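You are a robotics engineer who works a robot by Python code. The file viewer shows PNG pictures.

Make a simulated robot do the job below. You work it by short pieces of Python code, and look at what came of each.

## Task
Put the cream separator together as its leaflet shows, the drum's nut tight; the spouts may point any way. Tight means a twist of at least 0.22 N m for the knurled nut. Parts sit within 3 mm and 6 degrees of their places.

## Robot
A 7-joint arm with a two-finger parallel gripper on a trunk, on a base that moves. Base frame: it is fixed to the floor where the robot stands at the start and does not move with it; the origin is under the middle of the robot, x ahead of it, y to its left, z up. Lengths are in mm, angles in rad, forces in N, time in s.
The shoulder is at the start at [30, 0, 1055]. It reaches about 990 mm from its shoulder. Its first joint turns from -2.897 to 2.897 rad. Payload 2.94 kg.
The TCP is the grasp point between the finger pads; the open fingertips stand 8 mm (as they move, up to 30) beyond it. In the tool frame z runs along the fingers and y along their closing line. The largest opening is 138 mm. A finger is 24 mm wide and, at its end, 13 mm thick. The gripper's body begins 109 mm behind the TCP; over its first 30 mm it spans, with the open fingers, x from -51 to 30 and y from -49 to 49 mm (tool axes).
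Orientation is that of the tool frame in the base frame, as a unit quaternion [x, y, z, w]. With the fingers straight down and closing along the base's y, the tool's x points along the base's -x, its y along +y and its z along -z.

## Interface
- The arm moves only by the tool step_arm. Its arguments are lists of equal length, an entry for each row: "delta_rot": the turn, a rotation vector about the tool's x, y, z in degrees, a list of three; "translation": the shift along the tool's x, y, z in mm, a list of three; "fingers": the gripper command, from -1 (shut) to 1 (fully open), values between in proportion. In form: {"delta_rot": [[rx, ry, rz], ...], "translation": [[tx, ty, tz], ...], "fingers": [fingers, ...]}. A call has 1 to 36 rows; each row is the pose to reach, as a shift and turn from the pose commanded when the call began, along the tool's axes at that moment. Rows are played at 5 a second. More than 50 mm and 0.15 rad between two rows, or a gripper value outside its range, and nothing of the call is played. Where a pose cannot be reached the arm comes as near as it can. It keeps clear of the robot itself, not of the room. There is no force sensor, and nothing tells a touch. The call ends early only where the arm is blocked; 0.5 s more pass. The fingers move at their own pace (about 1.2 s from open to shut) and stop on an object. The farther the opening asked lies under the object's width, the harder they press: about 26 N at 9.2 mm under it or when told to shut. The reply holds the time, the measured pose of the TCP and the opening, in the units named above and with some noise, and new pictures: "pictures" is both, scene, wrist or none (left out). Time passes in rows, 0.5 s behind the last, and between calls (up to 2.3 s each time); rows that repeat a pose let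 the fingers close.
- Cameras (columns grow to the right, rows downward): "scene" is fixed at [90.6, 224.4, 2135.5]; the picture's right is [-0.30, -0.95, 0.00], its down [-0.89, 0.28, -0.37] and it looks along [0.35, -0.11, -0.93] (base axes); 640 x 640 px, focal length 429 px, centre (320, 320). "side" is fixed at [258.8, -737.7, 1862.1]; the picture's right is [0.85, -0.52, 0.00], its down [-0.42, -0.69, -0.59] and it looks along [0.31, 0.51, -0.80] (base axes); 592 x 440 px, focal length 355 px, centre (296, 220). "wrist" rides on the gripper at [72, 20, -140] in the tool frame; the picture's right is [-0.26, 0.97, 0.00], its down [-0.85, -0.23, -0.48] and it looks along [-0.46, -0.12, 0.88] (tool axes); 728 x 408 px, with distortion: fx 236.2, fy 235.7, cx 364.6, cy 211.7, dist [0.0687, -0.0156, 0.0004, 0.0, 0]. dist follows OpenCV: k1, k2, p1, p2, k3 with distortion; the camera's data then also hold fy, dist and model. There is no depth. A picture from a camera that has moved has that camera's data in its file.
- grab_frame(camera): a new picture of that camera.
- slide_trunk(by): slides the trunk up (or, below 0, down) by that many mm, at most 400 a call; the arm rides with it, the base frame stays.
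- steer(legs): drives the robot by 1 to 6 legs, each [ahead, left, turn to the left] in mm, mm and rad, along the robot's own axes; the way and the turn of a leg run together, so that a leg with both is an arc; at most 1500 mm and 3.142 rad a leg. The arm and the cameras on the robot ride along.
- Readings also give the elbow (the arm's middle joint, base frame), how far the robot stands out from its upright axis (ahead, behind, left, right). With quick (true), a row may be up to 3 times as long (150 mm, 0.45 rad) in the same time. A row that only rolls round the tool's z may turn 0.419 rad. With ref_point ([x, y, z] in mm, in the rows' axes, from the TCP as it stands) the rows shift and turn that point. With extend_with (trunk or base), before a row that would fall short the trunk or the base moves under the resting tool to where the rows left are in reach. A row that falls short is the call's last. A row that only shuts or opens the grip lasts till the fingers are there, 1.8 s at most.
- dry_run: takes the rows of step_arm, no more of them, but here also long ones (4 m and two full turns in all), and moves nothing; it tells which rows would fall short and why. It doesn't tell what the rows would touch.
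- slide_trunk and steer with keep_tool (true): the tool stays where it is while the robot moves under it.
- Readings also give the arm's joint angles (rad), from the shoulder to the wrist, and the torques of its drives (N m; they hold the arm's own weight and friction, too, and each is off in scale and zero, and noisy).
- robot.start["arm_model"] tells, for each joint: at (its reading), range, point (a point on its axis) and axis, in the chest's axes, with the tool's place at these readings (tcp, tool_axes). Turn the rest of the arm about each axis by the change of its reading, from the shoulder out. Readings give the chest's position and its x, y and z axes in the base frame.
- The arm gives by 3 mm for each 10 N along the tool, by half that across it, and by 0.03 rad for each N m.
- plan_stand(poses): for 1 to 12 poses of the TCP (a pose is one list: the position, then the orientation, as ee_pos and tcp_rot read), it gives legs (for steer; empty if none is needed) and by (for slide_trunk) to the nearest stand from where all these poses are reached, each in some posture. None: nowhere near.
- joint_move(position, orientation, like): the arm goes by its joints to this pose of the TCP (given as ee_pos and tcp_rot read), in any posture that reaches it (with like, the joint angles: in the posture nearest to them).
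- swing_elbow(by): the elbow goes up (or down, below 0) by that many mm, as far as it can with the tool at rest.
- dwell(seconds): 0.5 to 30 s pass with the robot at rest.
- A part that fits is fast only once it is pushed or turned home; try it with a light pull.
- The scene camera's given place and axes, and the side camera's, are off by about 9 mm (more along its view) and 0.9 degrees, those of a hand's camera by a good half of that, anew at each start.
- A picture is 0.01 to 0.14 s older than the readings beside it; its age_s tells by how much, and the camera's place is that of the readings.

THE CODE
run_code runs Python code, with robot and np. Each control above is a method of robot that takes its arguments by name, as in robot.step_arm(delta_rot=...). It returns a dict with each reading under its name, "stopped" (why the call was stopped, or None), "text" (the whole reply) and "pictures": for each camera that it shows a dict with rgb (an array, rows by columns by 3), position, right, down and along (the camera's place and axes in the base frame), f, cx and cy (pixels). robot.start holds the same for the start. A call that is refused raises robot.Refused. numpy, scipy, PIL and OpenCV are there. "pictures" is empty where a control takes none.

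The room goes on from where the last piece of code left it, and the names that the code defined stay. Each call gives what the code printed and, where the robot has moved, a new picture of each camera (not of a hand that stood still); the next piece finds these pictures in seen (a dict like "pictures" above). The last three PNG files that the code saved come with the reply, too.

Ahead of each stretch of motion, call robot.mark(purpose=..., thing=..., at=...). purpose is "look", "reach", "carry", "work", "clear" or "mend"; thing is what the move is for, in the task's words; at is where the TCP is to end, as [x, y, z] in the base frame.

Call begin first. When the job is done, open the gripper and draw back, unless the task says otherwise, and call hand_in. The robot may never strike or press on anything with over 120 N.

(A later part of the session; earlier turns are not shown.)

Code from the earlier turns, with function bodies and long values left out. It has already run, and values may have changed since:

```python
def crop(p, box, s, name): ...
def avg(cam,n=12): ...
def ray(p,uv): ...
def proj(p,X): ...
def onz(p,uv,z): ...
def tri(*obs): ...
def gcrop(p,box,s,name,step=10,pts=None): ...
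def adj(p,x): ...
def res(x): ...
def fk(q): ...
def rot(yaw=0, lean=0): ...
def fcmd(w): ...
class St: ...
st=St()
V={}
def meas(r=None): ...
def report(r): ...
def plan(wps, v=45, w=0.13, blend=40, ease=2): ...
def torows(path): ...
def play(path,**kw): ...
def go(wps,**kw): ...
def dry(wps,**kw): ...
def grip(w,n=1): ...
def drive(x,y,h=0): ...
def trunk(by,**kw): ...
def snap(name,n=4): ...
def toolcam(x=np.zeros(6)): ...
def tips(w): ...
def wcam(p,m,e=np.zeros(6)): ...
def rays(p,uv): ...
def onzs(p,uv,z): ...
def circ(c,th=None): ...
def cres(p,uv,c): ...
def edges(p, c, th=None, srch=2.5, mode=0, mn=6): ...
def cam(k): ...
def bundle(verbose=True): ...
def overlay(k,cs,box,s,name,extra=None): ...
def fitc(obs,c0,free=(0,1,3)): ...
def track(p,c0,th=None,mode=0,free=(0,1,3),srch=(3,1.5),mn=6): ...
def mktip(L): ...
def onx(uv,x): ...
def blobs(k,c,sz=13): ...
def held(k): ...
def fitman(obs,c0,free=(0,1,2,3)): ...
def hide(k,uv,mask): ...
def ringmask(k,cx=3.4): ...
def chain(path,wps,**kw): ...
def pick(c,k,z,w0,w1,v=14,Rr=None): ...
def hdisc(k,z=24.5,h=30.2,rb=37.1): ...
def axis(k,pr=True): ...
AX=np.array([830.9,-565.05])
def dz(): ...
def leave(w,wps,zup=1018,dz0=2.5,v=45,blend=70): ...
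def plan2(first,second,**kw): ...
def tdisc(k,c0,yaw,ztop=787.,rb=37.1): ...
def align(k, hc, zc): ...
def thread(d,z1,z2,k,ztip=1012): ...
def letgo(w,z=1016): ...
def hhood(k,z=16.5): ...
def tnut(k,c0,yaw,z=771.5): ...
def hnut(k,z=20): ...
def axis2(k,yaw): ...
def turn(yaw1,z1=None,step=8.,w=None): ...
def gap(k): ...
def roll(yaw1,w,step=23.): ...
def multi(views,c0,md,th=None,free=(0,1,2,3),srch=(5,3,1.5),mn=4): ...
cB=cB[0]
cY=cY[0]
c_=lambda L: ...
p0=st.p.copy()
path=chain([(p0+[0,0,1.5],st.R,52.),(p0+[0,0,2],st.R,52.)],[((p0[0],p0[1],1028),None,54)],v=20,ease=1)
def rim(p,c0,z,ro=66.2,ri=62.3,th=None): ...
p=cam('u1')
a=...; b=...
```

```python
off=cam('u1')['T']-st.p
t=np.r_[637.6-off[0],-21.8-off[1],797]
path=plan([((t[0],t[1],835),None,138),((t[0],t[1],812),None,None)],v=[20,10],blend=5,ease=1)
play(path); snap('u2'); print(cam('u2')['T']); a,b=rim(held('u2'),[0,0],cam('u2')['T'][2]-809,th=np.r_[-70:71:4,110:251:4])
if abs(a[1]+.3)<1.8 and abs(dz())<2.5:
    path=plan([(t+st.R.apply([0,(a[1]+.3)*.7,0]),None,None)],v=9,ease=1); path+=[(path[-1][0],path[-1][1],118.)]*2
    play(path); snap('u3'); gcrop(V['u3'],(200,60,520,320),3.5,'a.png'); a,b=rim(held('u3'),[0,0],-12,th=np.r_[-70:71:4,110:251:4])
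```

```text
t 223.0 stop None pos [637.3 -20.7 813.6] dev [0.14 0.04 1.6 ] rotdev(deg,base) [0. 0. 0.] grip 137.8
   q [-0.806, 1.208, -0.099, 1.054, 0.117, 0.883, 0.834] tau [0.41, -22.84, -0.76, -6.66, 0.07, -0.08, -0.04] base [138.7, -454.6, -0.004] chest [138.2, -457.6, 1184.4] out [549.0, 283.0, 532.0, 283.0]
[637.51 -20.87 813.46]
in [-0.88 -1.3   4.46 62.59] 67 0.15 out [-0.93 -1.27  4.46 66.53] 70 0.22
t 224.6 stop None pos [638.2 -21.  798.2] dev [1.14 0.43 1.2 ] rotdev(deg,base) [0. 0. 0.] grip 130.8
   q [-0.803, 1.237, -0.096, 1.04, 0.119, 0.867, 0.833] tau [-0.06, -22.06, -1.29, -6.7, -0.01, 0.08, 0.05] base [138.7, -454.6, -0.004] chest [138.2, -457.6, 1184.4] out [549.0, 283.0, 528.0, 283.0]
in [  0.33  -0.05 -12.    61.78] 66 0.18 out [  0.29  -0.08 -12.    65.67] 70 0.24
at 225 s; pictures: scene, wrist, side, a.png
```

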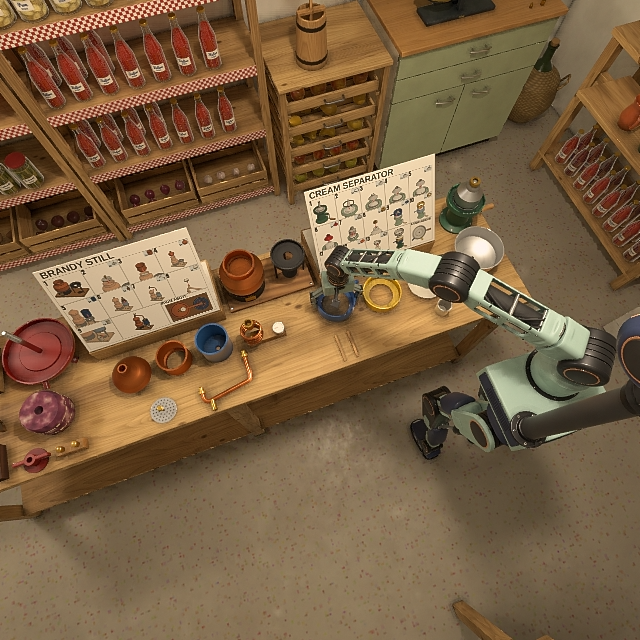

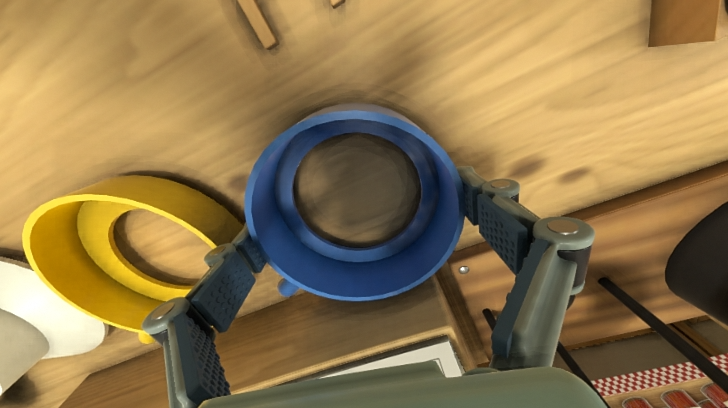

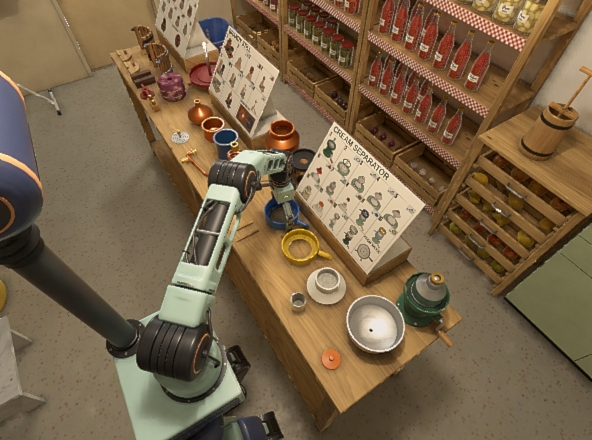

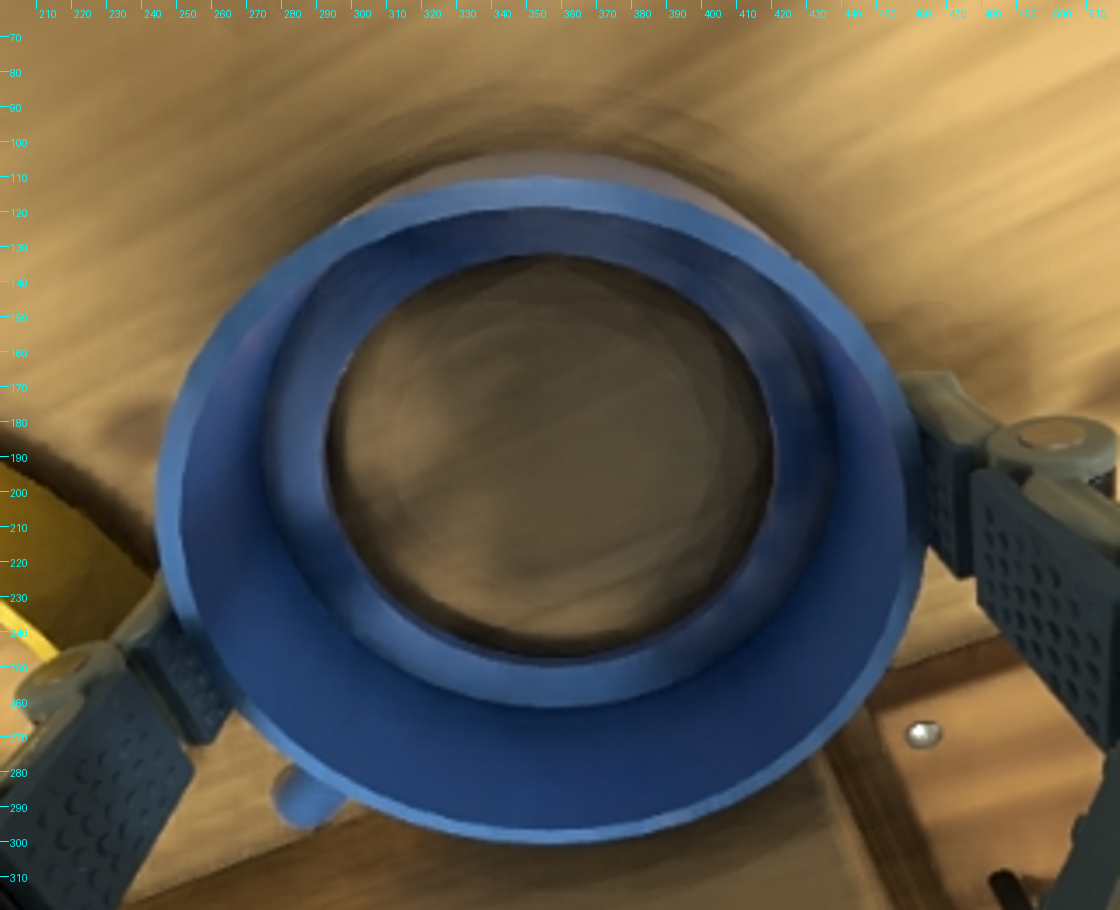

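```python
robot.mark(purpose='carry',thing='blue spout onto the housing',at=[831,-565,922])
wp=[((632,-22,905),None,None),((640,-520,1045),rot(-3),None),((830,-565,1045),rot(0),None),((830,-565,1025),None,None)]
dry(wp,blend=70,v=42)
go(wp,blend=70,v=42)
snap('u4'); gcrop(V['u4'],(230,60,490,320),4,'a.png'); a,b=rim(held('u4'),[0,0],-11.4,th=np.r_[-70:71:4,110:251:4])
def drum(k,yaw=0):
    p=cam(k); out=[]
    for nm,c0,th,md in (('nut hole',[*AX,979.3,9.45],np.r_[0:360:6],1),('nut',[*AX,979.3,16.95],np.r_[0:360:6],0),('hoodtop',[*AX,966.3,20.15],np.r_[130:250:4]+yaw,0),('rim',[*AX,888.9,63.0],np.r_[150:230:3]+yaw,1)):
        try:
            a=track(p,c0,th,md,srch=(4,2),free=(0,1),mn=2); print(k,nm,a[0],len(a[1]),round(a[2],2)); out.append(a[0])
        except Exception as e: print(nm,'fail')
    print('T',p['T'],'tool z',p['RT'][:,2].round(4).tolist()); return out
o=drum('u4')
```

```text
every row is in reach
t 229.5 stop None pos [ 828.5 -563.1 1026. ] dev [-1.5  1.9  1. ] rotdev(deg,base) [-0.11 -0.11 -0.23] grip 130.8
   q [0.101, 1.005, -0.131, 0.812, 0.112, 1.328, -0.199] tau [-0.15, -23.38, -1.22, -8.19, -0.02, 0.04, 0.01] base [138.7, -454.6, -0.004] chest [138.2, -457.6, 1184.4] out [743.0, 283.0, 283.0, 283.0]
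in [  0.02  -0.2  -11.4   62.03] 66 0.19 out [ -0.01  -0.12 -11.4   65.92] 70 0.26
u4 nut hole [ 831.14 -565.32  979.3     9.45] 46 0.15
u4 nut [ 831.23 -565.34  979.3    16.95] 52 0.63
u4 hoodtop [ 830.06 -565.81  966.3    20.15] 30 0.1
u4 rim [ 830.05 -564.7   888.9    63.  ] 16 0.12
T [ 829.65 -563.18 1025.96] tool z [0.0025, -0.0017, -1.0]
at 229 s; pictures: scene, wrist, side, a.png
```

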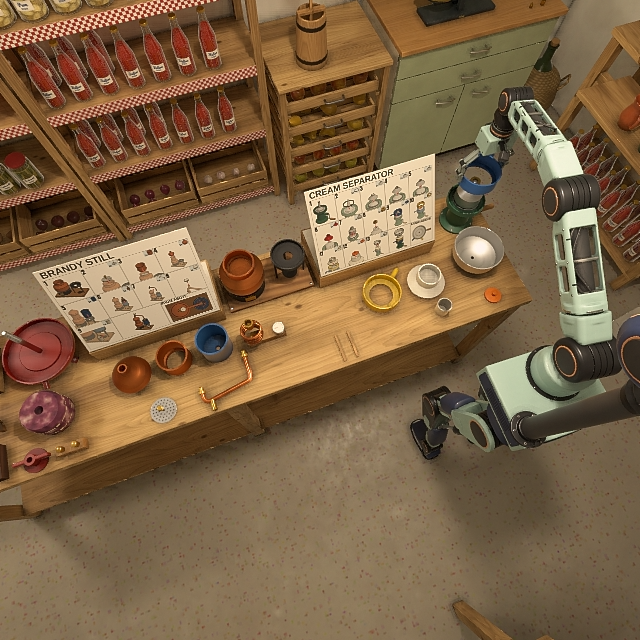

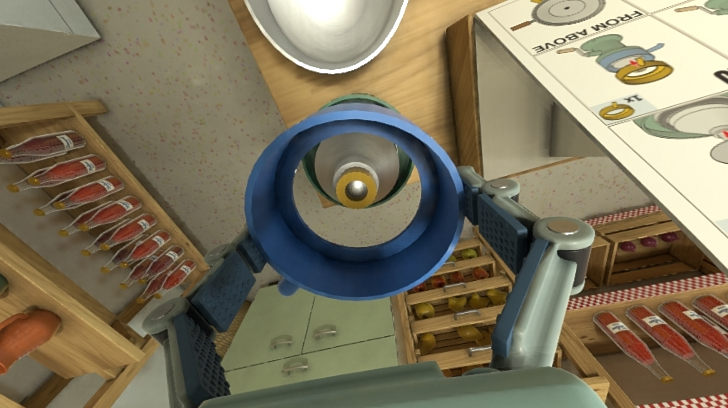

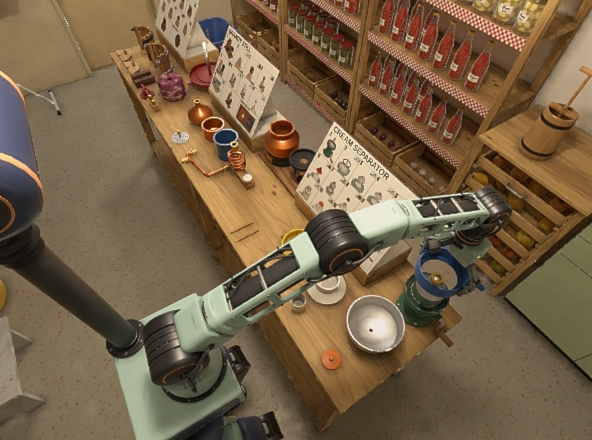

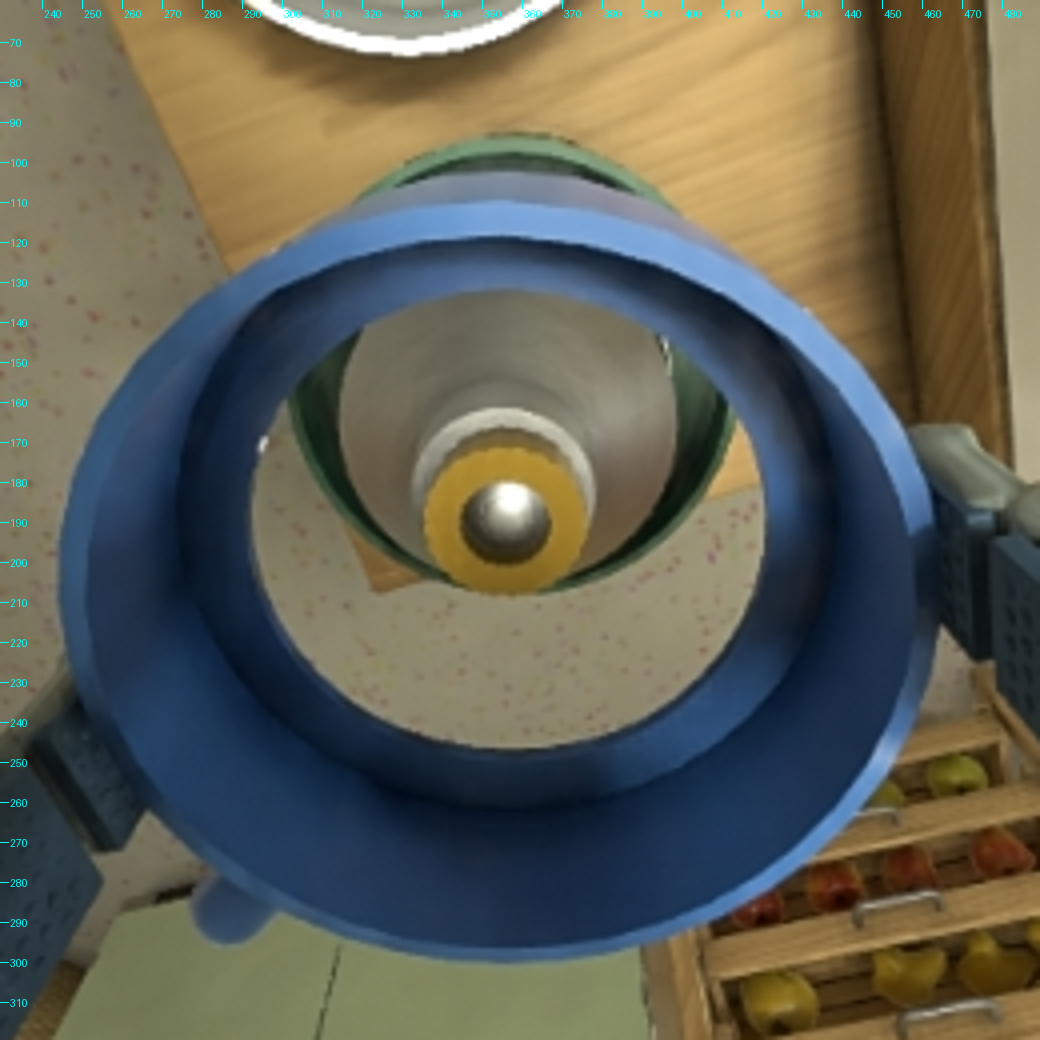

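```python
t=st.p+[0.9,-1.7,0]
go([((t[0],t[1],990),None,None),((t[0],t[1],936),None,None)],v=[20,14],blend=3,ease=1)
snap('u5'); gcrop(V['u5'],(230,60,490,320),4,'a.png'); a,b=rim(held('u5'),[0,0],-11.4,th=np.r_[-70:71:4,110:251:4]); o=drum('u5')
p=cam('u5'); print('shoulder',track(p,[*AX,923.3,44],np.r_[100:290:4],0,srch=(3,2),free=(0,1),mn=2)[::2])
```

```text
t 231.2 stop None pos [ 832.4 -566.5  936.5] dev [1.5 0.2 0.5] rotdev(deg,base) [-0.23 -0.11 -0.23] grip 130.8
   q [0.108, 1.103, -0.12, 0.878, 0.115, 1.164, -0.208] tau [0.17, -23.74, -0.93, -7.98, 0.08, -0.06, -0.03] base [138.7, -454.6, -0.004] chest [138.3, -457.6, 1184.4] out [744.0, 283.0, 283.0, 283.0]
in [  0.03  -0.17 -11.4   62.  ] 72 0.18 out [  0.    -0.11 -11.4   65.91] 71 0.24
u5 nut hole [ 833.57 -565.25  979.3     9.45] 60 0.42
u5 nut [ 833.59 -565.3   979.3    16.95] 59 0.75
u5 hoodtop [ 831.65 -565.45  966.3    20.15] 30 0.15
u5 rim [ 830.4  -565.32  888.9    63.  ] 7 0.62
T [ 832.27 -566.66  937.11] tool z [0.0028, -0.0007, -1.0]
shoulder (array([ 831.92, -565.5 ,  923.3 ,   44.  ]), np.float64(0.3696067760100601))
at 231 s; pictures: scene, wrist, side, a.png
```

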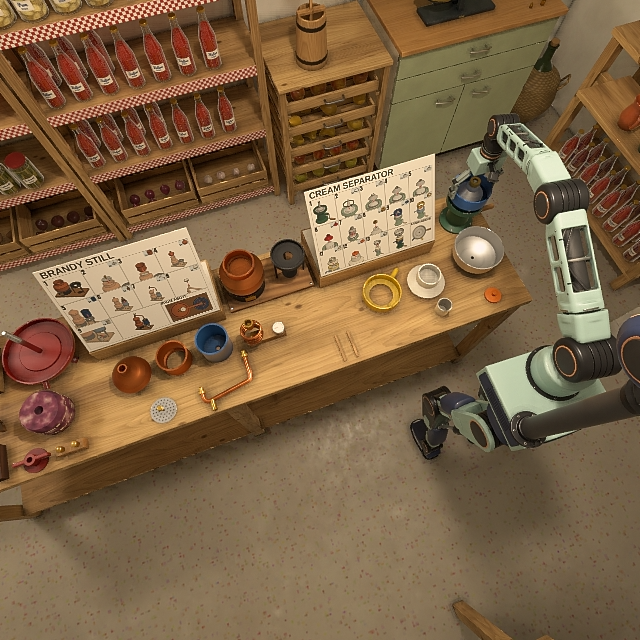

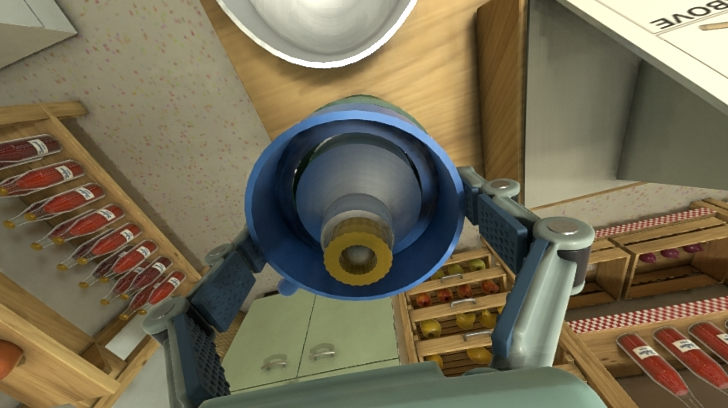

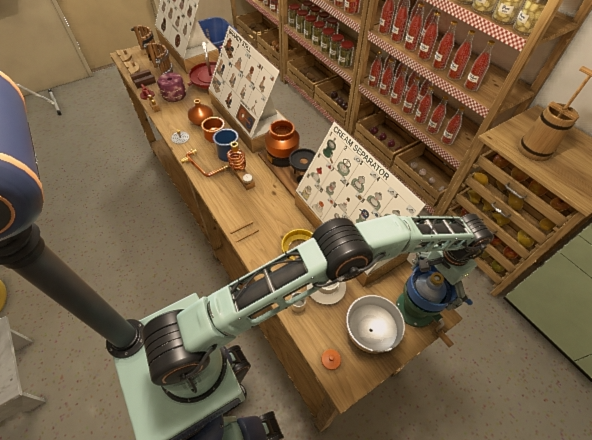

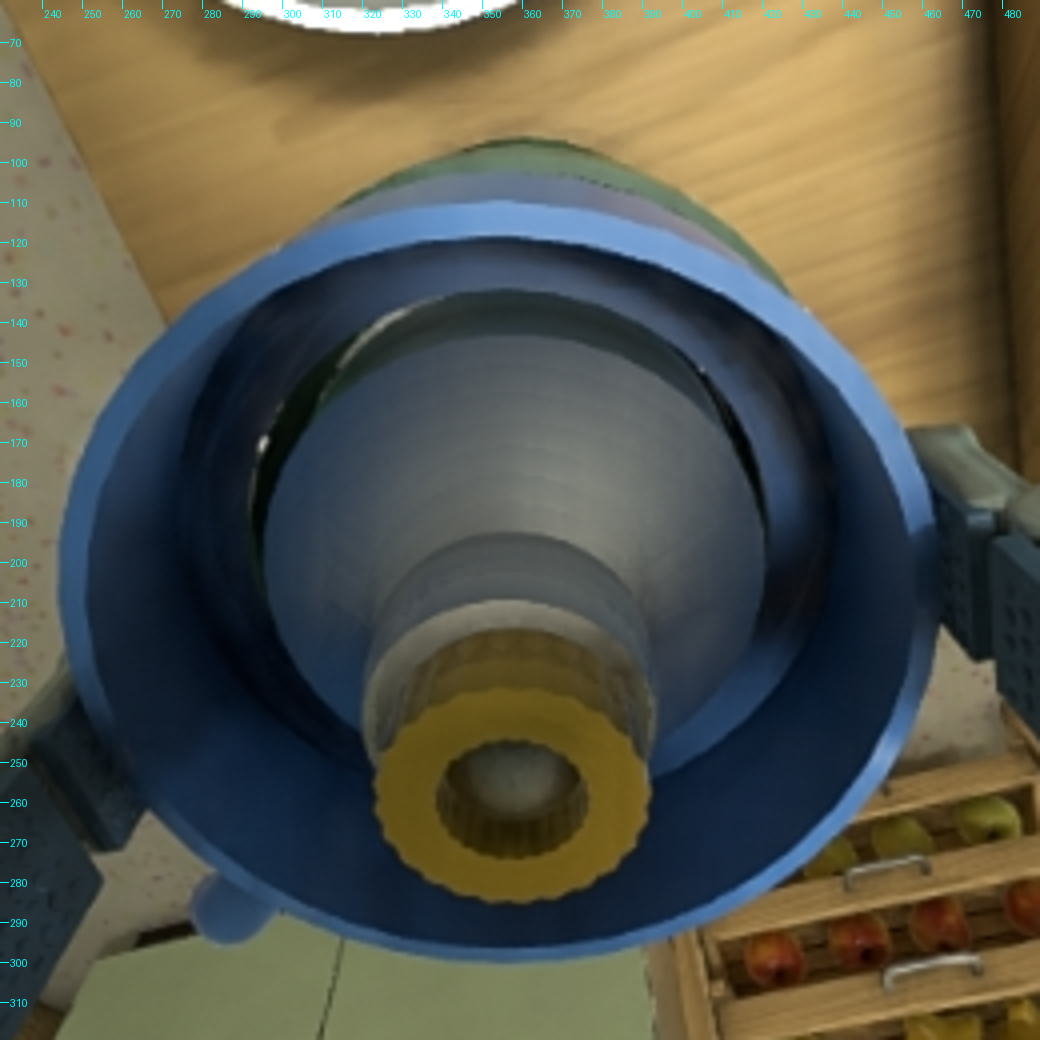

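```python
p=cam('u5'); n_=track(p,[832.5,-565.2,980.5,9.45],None,1,srch=(4,2),free=(0,1,2),mn=2); n2_=track(p,[832.5,-565.2,980.5,16.95],None,0,srch=(3,2),free=(0,1,2),mn=2); print(n_[::2],n2_[::2])
t=st.p+[-0.1,1.4,0]
go([((t[0],t[1],933),None,None),((t[0],t[1],920),None,None)],v=4.5,blend=1,ease=1)
snap('u6'); gcrop(V['u6'],(230,60,490,320),4,'a.png'); a,b=rim(held('u6'),[0,0],-11.4,th=np.r_[-70:71:4,110:251:4])
p=cam('u6'); print(p['T'],p['RT'][:,2].round(4).tolist(),'shoulder',track(p,[*AX,923.3,44],np.r_[100:290:4],0,srch=(3,2),free=(0,1),mn=2)[::2],track(p,[832,-565.2,980.5,9.45],None,1,srch=(5,3,2),free=(0,1,2),mn=2)[::2])
```

```text
(array([ 831.92, -564.71,  981.43,    9.45]), np.float64(0.19063442018609011)) (array([ 832.13, -564.77,  981.27,   16.95]), np.float64(0.3501833928888441))
t 232.5 stop None pos [ 831.9 -566.1  920.5] dev [ 1.1 -0.8  0.5] rotdev(deg,base) [-0.23 -0.11 -0.23] grip 130.8
   q [0.106, 1.124, -0.119, 0.885, 0.115, 1.136, -0.208] tau [0.14, -23.53, -0.83, -7.69, 0.06, -0.07, -0.02] base [138.7, -454.6, -0.004] chest [138.3, -457.6, 1184.4] out [744.0, 283.0, 283.0, 283.0]
in [  0.01  -0.19 -11.4   62.03] 61 0.17 out [ -0.02  -0.13 -11.4   65.91] 65 0.35
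[ 831.56 -566.33  921.39] [0.0004, -0.0022, -1.0] shoulder (array([ 831.39, -566.83,  923.3 ,   44.  ]), np.float64(0.3317775311027367)) (array([ 831.35, -565.75,  981.95,    9.45]), np.float64(0.2774771557619682))
at 232 s; pictures: scene, wrist, side, a.png
```

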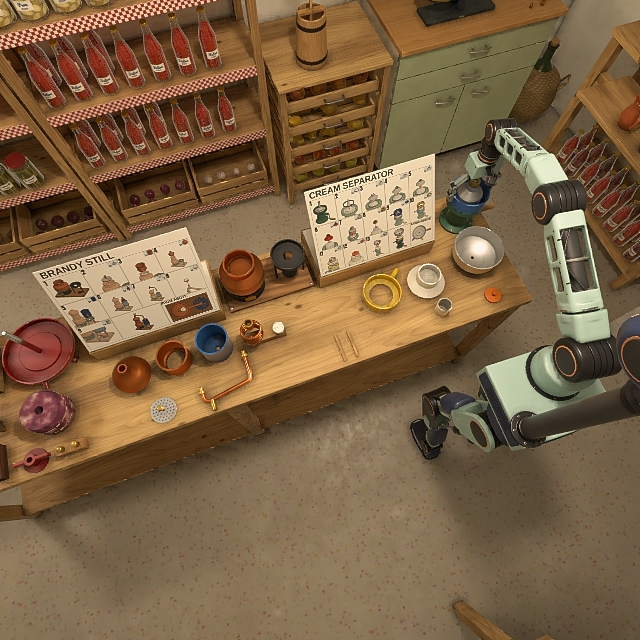

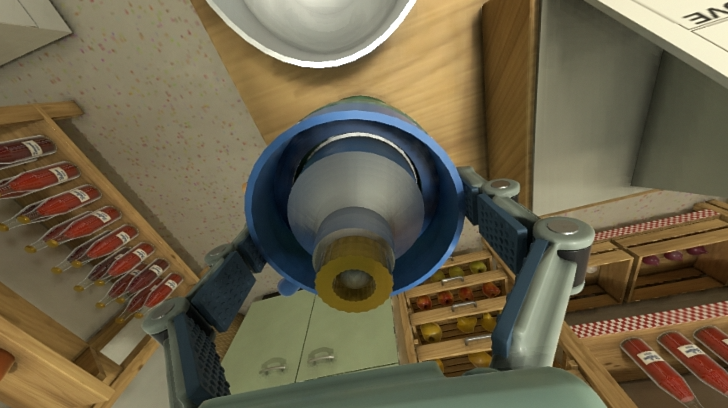

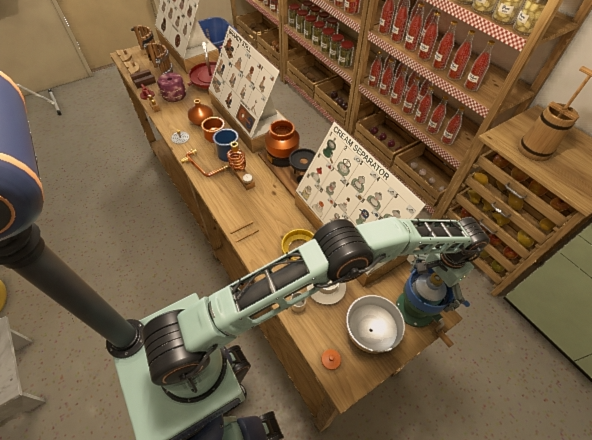

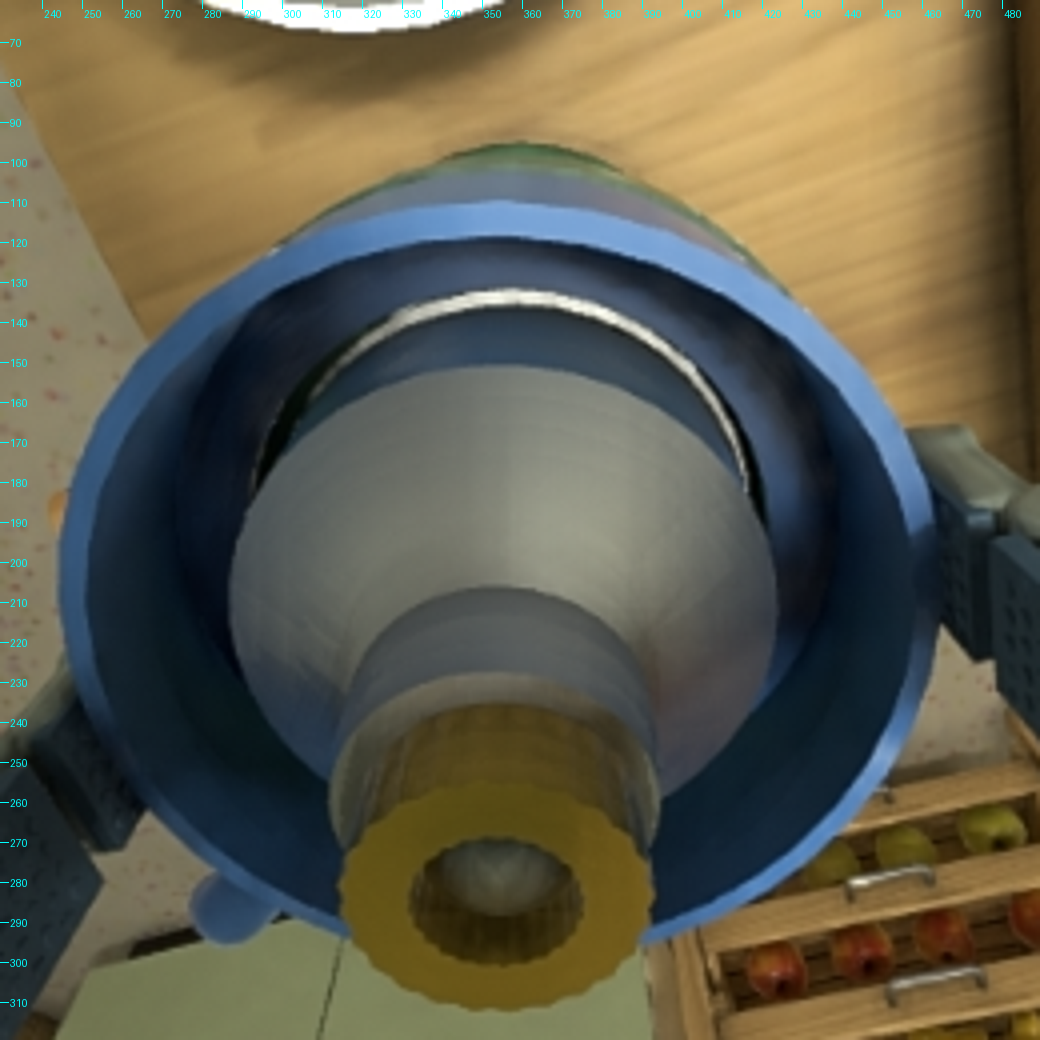

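```python
for k in ('u5','u6'):
    p=cam(k); n_=track(p,[831.5,-565.3,981.5,9.45],None,1,srch=(5,3,2),free=(0,1,2),mn=2)[0]
    nb=track(p,[*n_[:2],n_[2]-13,17.0],np.r_[150:240:3],0,srch=(3,2),free=(2,),mn=1.5)
    ht=track(p,[*n_[:2],n_[2]-14,20.15],np.r_[110:280:3],0,srch=(3,2),free=(0,1,2),mn=1.5)
    print(k,'nut top',n_,'nut bottom',nb[::2],'hood top',ht[::2])
go([(st.p+[0,0,-5],None,None)],v=2.5,ease=0)
snap('u7'); print(cam('u7')['T'])
```

```text
u5 nut top [ 831.91 -564.71  981.44    9.45] nut bottom (array([ 831.91, -564.71,  967.8 ,   17.  ]), np.float64(0.5798891886894453)) hood top (array([ 831.39, -565.31,  966.86,   20.15]), np.float64(0.18559178902395382))
u6 nut top [ 831.34 -565.75  981.96    9.45] nut bottom (array([ 831.34, -565.75,  968.19,   17.  ]), np.float64(0.5056398160192103)) hood top (array([ 830.98, -566.47,  967.1 ,   20.15]), np.float64(0.4307550903899145))
t 233.3 stop None pos [ 831.8 -565.8  919.1] dev [ 1.  -0.5  4.1] rotdev(deg,base) [ 0.   -0.23 -0.23] grip 130.8
   q [0.108, 1.127, -0.117, 0.881, 0.117, 1.134, -0.209] tau [0.79, -18.61, -0.35, -6.28, 0.18, -0.12, -0.06] base [138.7, -454.6, -0.004] chest [137.5, -457.6, 1184.6] out [744.0, 283.0, 283.0, 283.0]
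[ 832.7  -564.86  919.91]
at 233 s; pictures: scene, wrist, side
```

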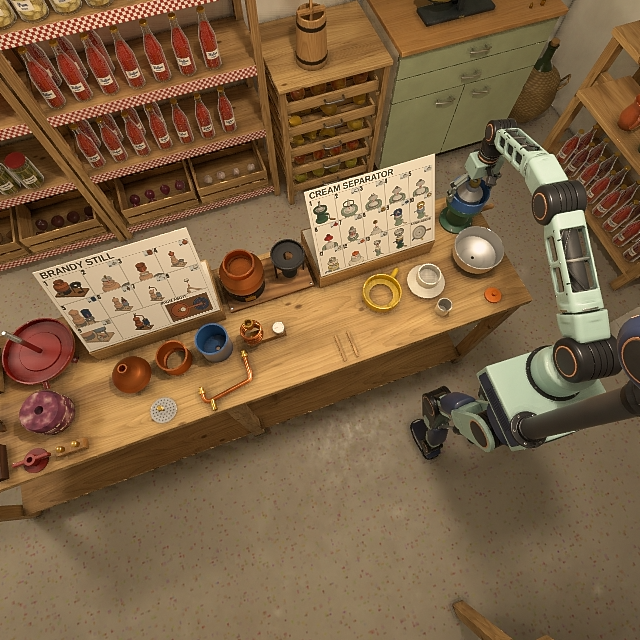

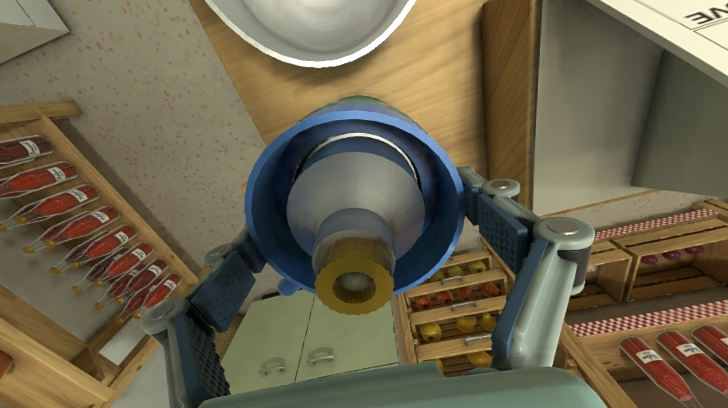

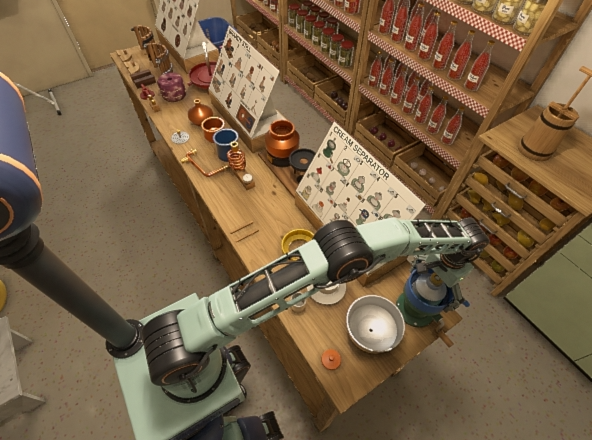

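```python
robot.mark(purpose='clear',thing='blue spout',at=[831,-565,1010])
p0=st.p.copy()
path=chain([(p0+[0,0,3],st.R,138.),(p0+[0,0,4],st.R,138.)],[((p0[0],p0[1],945),None,138),((p0[0],p0[1],1010),None,138)],v=[10,28],blend=2,ease=1)
play(path); snap('u8'); gcrop(V['u8'],(270,70,450,240),5,'a.png')
p=cam('u8'); print(p['T']); a,b=rim(p,AX,931); o=drum('u8')
robot.mark(purpose='reach',thing='yellow spout',at=[621,-184,789])
go([((660,-520,1012),rot(-4),None),((619,-215,930),rot(-8),None),((620,-184,855),rot(-8),None)],blend=90)
snap('y1'); gcrop(V['y1'],(230,70,500,290),4,'b.png'); p=cam('y1'); print(p['T']); a,b=rim(p,[620.8,-183.7],800.5)
```

```text
t 235.4 stop None pos [ 831.3 -565.7 1011.5] dev [ 0.5 -0.4  1.5] rotdev(deg,base) [ 0.   -0.23 -0.11] grip 138.1
   q [0.108, 1.018, -0.119, 0.831, 0.106, 1.293, -0.202] tau [0.37, -22.03, -0.93, -8.49, 0.08, 0.09, -0.03] base [138.7, -454.6, -0.004] chest [138.7, -457.3, 1183.7] out [743.0, 283.0, 283.0, 283.0]
[ 831.44 -565.13 1011.3 ]
in [ 831.9  -565.87  931.     62.16] 72 0.13 out [ 831.87 -565.79  931.     66.09] 72 0.11
u8 nut hole [ 832.13 -565.43  979.3     9.45] 47 0.12
u8 nut [ 832.18 -565.51  979.3    16.95] 58 0.34
u8 hoodtop [ 830.93 -565.88  966.3    20.15] 30 0.1
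u8 rim [ 835.46 -574.09  888.9    63.  ] 22 0.62
T [ 831.44 -565.13 1011.3 ] tool z [0.0057, 0.0009, -1.0]
t 238.8 stop None pos [ 619.1 -186.7  857.2] dev [-0.9 -2.7  2.2] rotdev(deg,base) [-0.21  0.24  0.09] grip 138.1
   q [-0.628, 0.86, -0.11, 1.658, 0.138, 0.635, 0.578] tau [0.68, -19.1, -0.86, -5.14, 0.13, -0.08, -0.03] base [138.7, -454.6, -0.004] chest [139.0, -459.5, 1182.1] out [532.0, 283.0, 368.0, 283.0]
[ 619.35 -185.94  857.06]
in [ 620.93 -184.45  800.5    61.63] 72 0.21 out [ 620.93 -184.44  800.5    65.55] 71 0.15
at 239 s; pictures: scene, wrist, side, a.png, b.png
```

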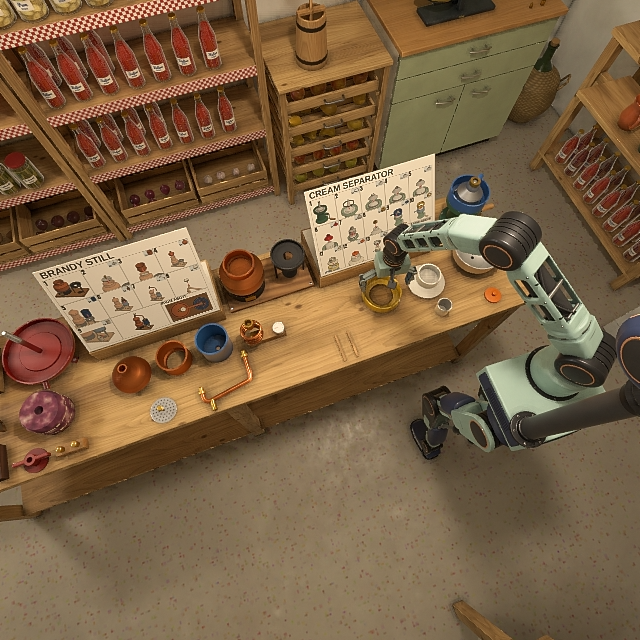

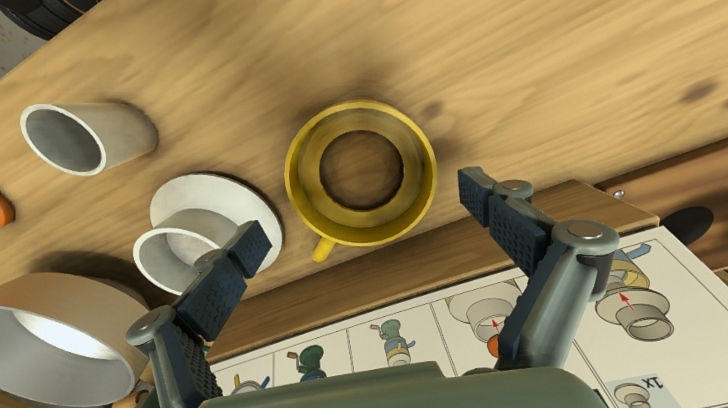

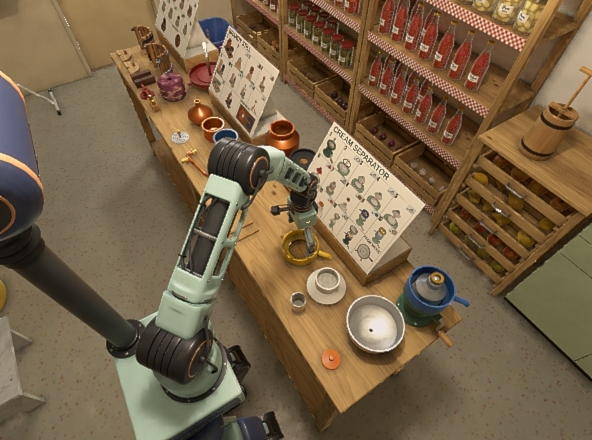

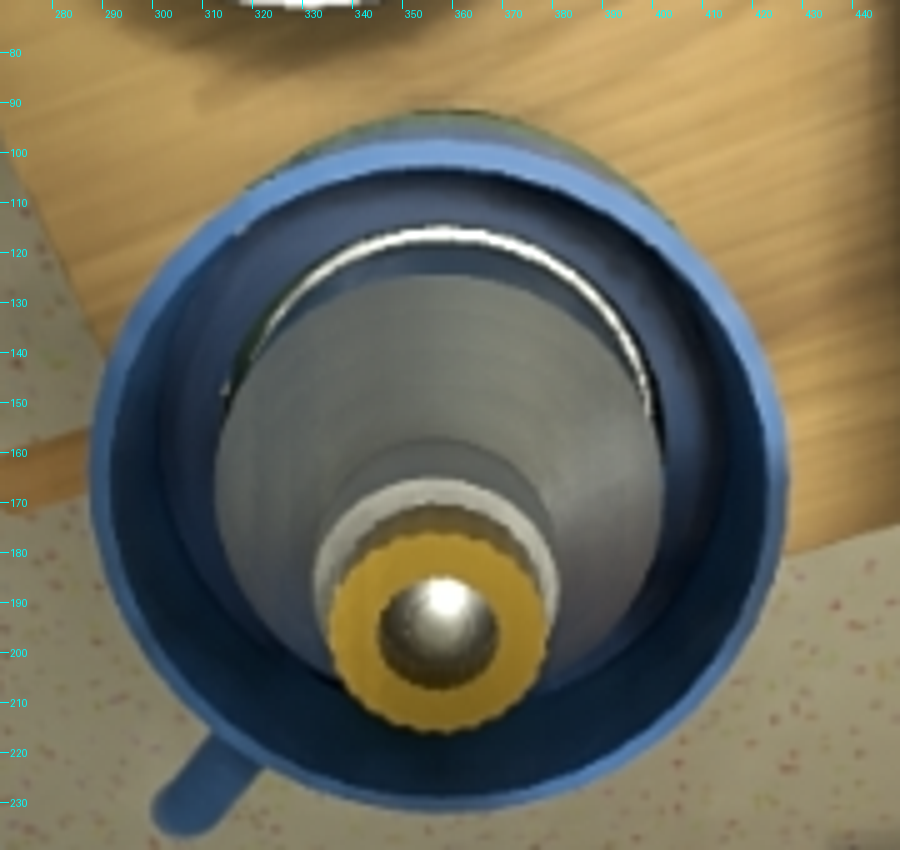

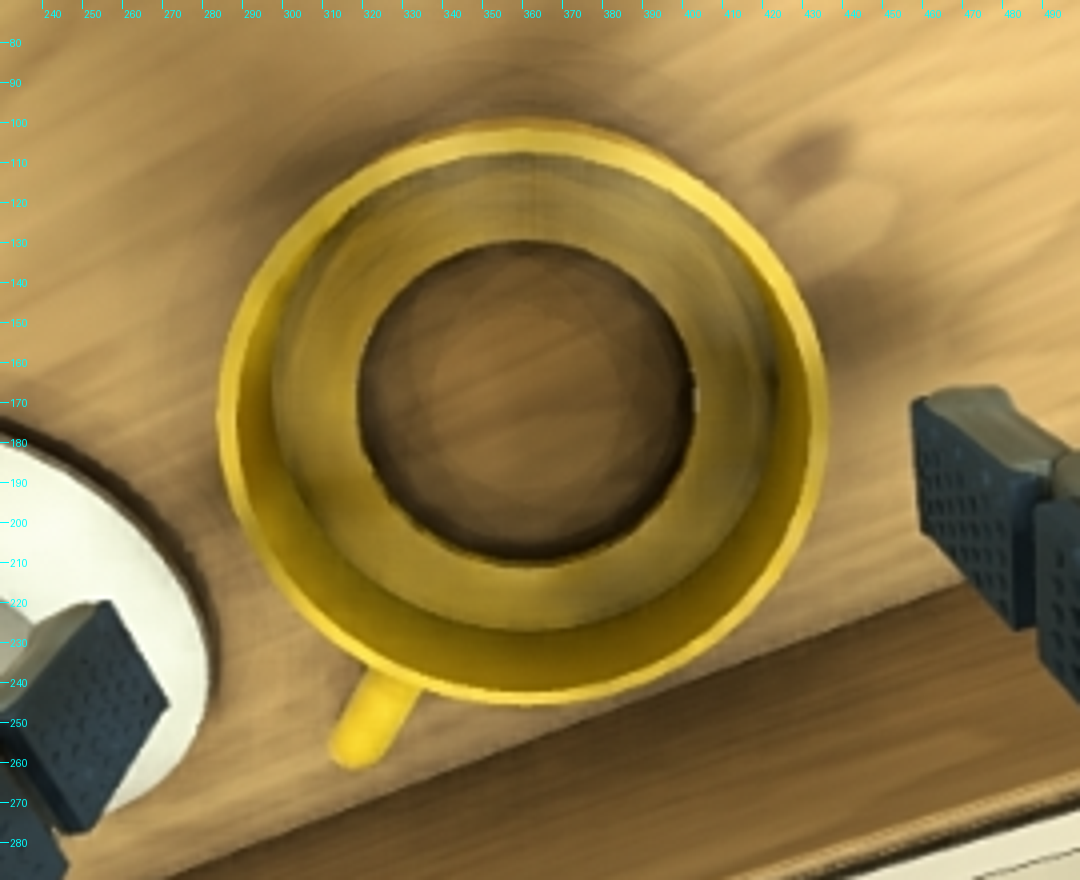

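```python
off=cam('y1')['T']-st.p
t=np.r_[621.3-off[0],-184.6-off[1],787.5]
play(plan([((t[0],t[1],825),None,138),((t[0],t[1],808),None,None)],v=[18,10],blend=5,ease=1))
snap('y2'); print(cam('y2')['T']); a,b=rim(held('y2'),[0,0],cam('y2')['T'][2]-799.3,th=np.r_[-70:71:4,110:251:4])
if abs(a[1]+.3)<1.8 and abs(dz()-off[2])<3:
    path=plan([(t+st.R.apply([0,(a[1]+.3)*.7,0]),None,None)],v=9,ease=1); path+=[(path[-1][0],path[-1][1],118.)]*2
    play(path); snap('y3'); gcrop(V['y3'],(200,60,520,320),3.5,'a.png'); a,b=rim(held('y3'),[0,0],-10.5,th=np.r_[-70:71:4,110:251:4])
```

```text
t 240.1 stop None pos [ 623.3 -183.9  809. ] dev [ 1.35 -1.24  1.  ] rotdev(deg,base) [-0.21  0.24  0.09] grip 138.1
   q [-0.618, 0.97, -0.096, 1.613, 0.147, 0.569, 0.571] tau [0.02, -19.76, -0.97, -4.87, 0.05, -0.09, 0.02] base [138.7, -454.6, -0.004] chest [139.1, -459.3, 1182.1] out [536.0, 283.0, 369.0, 283.0]
[ 623.21 -183.98  808.98]
in [ 1.28 -0.25  9.68 62.29] 68 0.22 out [ 1.26 -0.17  9.68 66.19] 71 0.22
t 241.8 stop None pos [ 623.  -183.3  789.2] dev [ 1.04 -0.67  1.7 ] rotdev(deg,base) [-0.11  0.12  0.09] grip 131.3
   q [-0.614, 1.016, -0.091, 1.592, 0.15, 0.545, 0.569] tau [0.45, -19.44, -0.91, -4.42, 0.11, 0.01, 0.05] base [138.7, -454.6, -0.004] chest [139.1, -459.4, 1182.1] out [536.0, 283.0, 366.0, 283.0]
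in [  2.25  -0.08 -10.5   61.91] 69 0.26 out [  2.22  -0.07 -10.5   65.83] 72 0.25
at 242 s; pictures: scene, wrist, side, a.png
```

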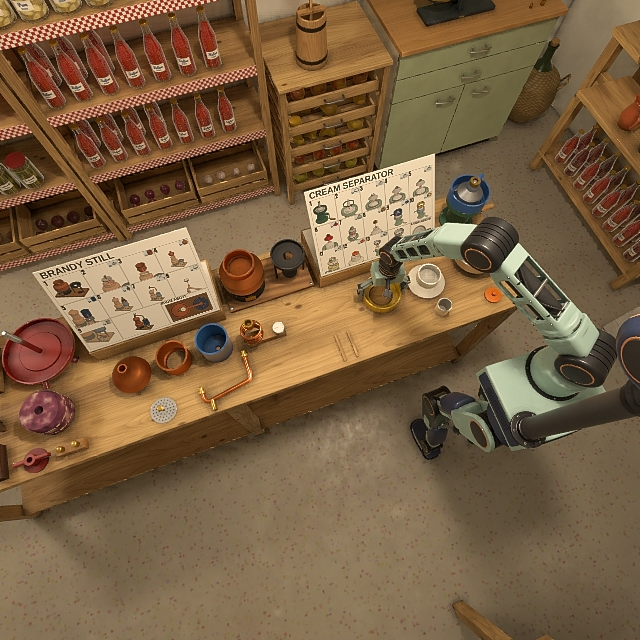

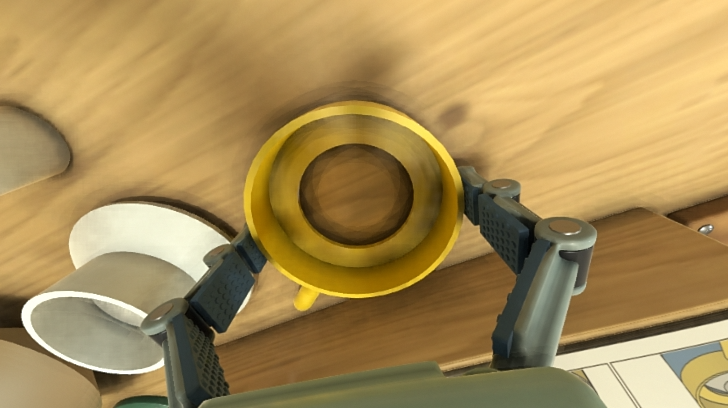

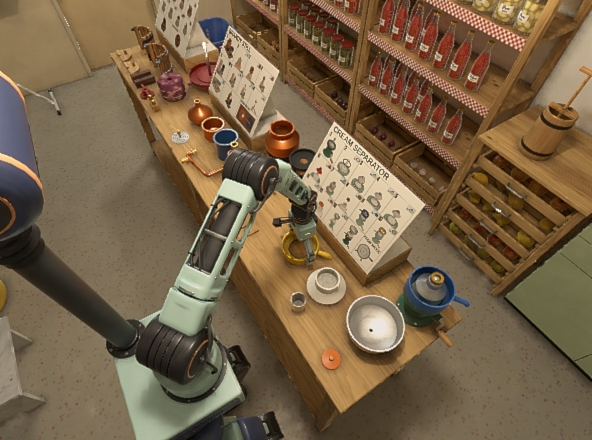

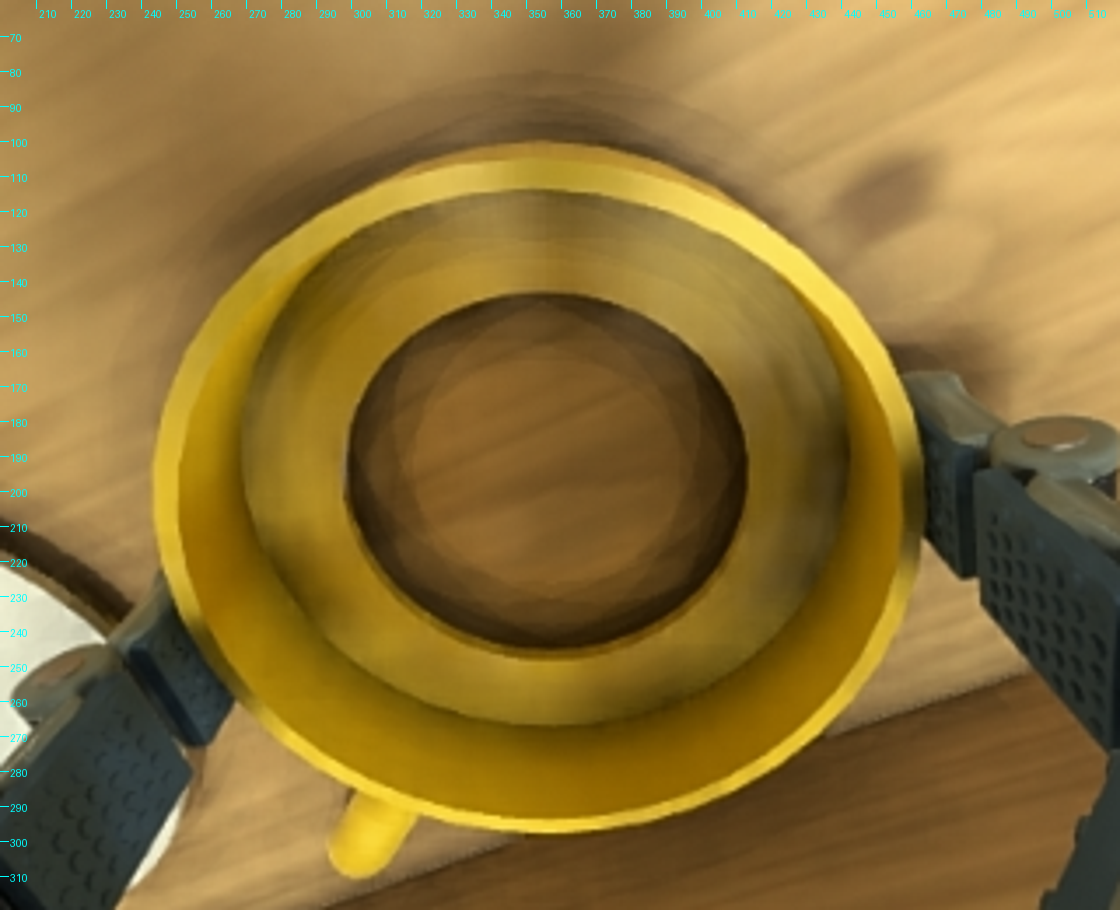

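```python
robot.mark(purpose='carry',thing='yellow spout onto the blue spout',at=[833,-565,953])
wp=[((620,-184,900),None,None),((640,-525,1036),rot(-3),None),((832,-565,1036),rot(0),None),((832,-565,1015),None,None)]
go(wp,blend=65,v=42)
def seat(k,hc,zc,ztop):
    p=cam(k); n_=track(p,[*AX,981,9.45],None,1,srch=(6,4,2),free=(0,1),mn=2); n2_=track(p,n_[0],None,1,srch=(2,),free=(0,1,2),mn=2)
    X=p['T']+p['RT']@np.array([hc[0],hc[1],zc]); print(k,'T',p['T'],'nut',n_[0],round(n_[2],2),n2_[0],'held',X); return n_[0][:2]-X[:2], n2_[0][:2]-X[:2]
snap('y4'); a,b=rim(held('y4'),[2,0],-10.3,th=np.r_[-70:71:4,110:251:4]); d,_=seat('y4',a,32,931); gcrop(V['y4'],(230,60,490,320),3,'b.png')
assert np.linalg.norm(d)<5
t=st.p+[d[0],d[1]-.3,0]
go([((t[0],t[1],995),None,None),((t[0],t[1],968),None,None)],v=[14,12],blend=3,ease=1)
snap('y5'); gcrop(V['y5'],(230,60,490,320),4,'a.png'); a,b=rim(held('y5'),[2,0],-10.3,th=np.r_[-70:71:4,110:251:4]); d,d2=seat('y5',a,32,931); print(d,d2)
```

```text
t 245.9 stop None pos [ 833.5 -565.3 1016.2] dev [ 1.5 -0.3  1.2] rotdev(deg,base) [ 0.11  0.   -0.34] grip 131.3
   q [0.096, 1.028, -0.157, 0.801, 0.14, 1.321, -0.213] tau [-0.31, -22.19, -1.37, -8.23, 0.01, 0.08, 0.01] base [138.7, -454.6, -0.004] chest [139.3, -458.2, 1183.9] out [745.0, 283.0, 283.0, 283.0]
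in [  2.17  -0.16 -10.3   61.97] 71 0.16 out [  2.16  -0.04 -10.3   65.88] 72 0.21
y4 T [ 833.14 -565.09 1016.57] nut [ 832.92 -565.29  981.      9.45] 0.12 [ 832.54 -565.15  981.83    9.45] held [ 830.96 -565.17  984.57]
t 247.2 stop None pos [ 834.  -563.9  970.5] dev [0.04 1.52 2.5 ] rotdev(deg,base) [ 0.11  0.11 -0.23] grip 131.3
   q [0.094, 1.082, -0.152, 0.831, 0.141, 1.237, -0.213] tau [0.43, -23.84, -1.09, -8.18, 0.06, -0.03, -0.03] base [138.7, -454.6, -0.004] chest [139.6, -458.3, 1183.9] out [748.0, 283.0, 283.0, 283.0]
in [  2.17  -0.15 -10.3   61.97] 72 0.15 out [  2.17  -0.07 -10.3   65.88] 71 0.17
y5 T [ 834.63 -564.45  970.05] nut [ 831.88 -565.49  981.      9.45] 0.17 [ 831.29 -565.26  981.99    9.45] held [ 832.42 -564.6   938.06]
[-0.53 -0.89] [-1.13 -0.66]
at 247 s; pictures: scene, wrist, side, b.png, a.png
```

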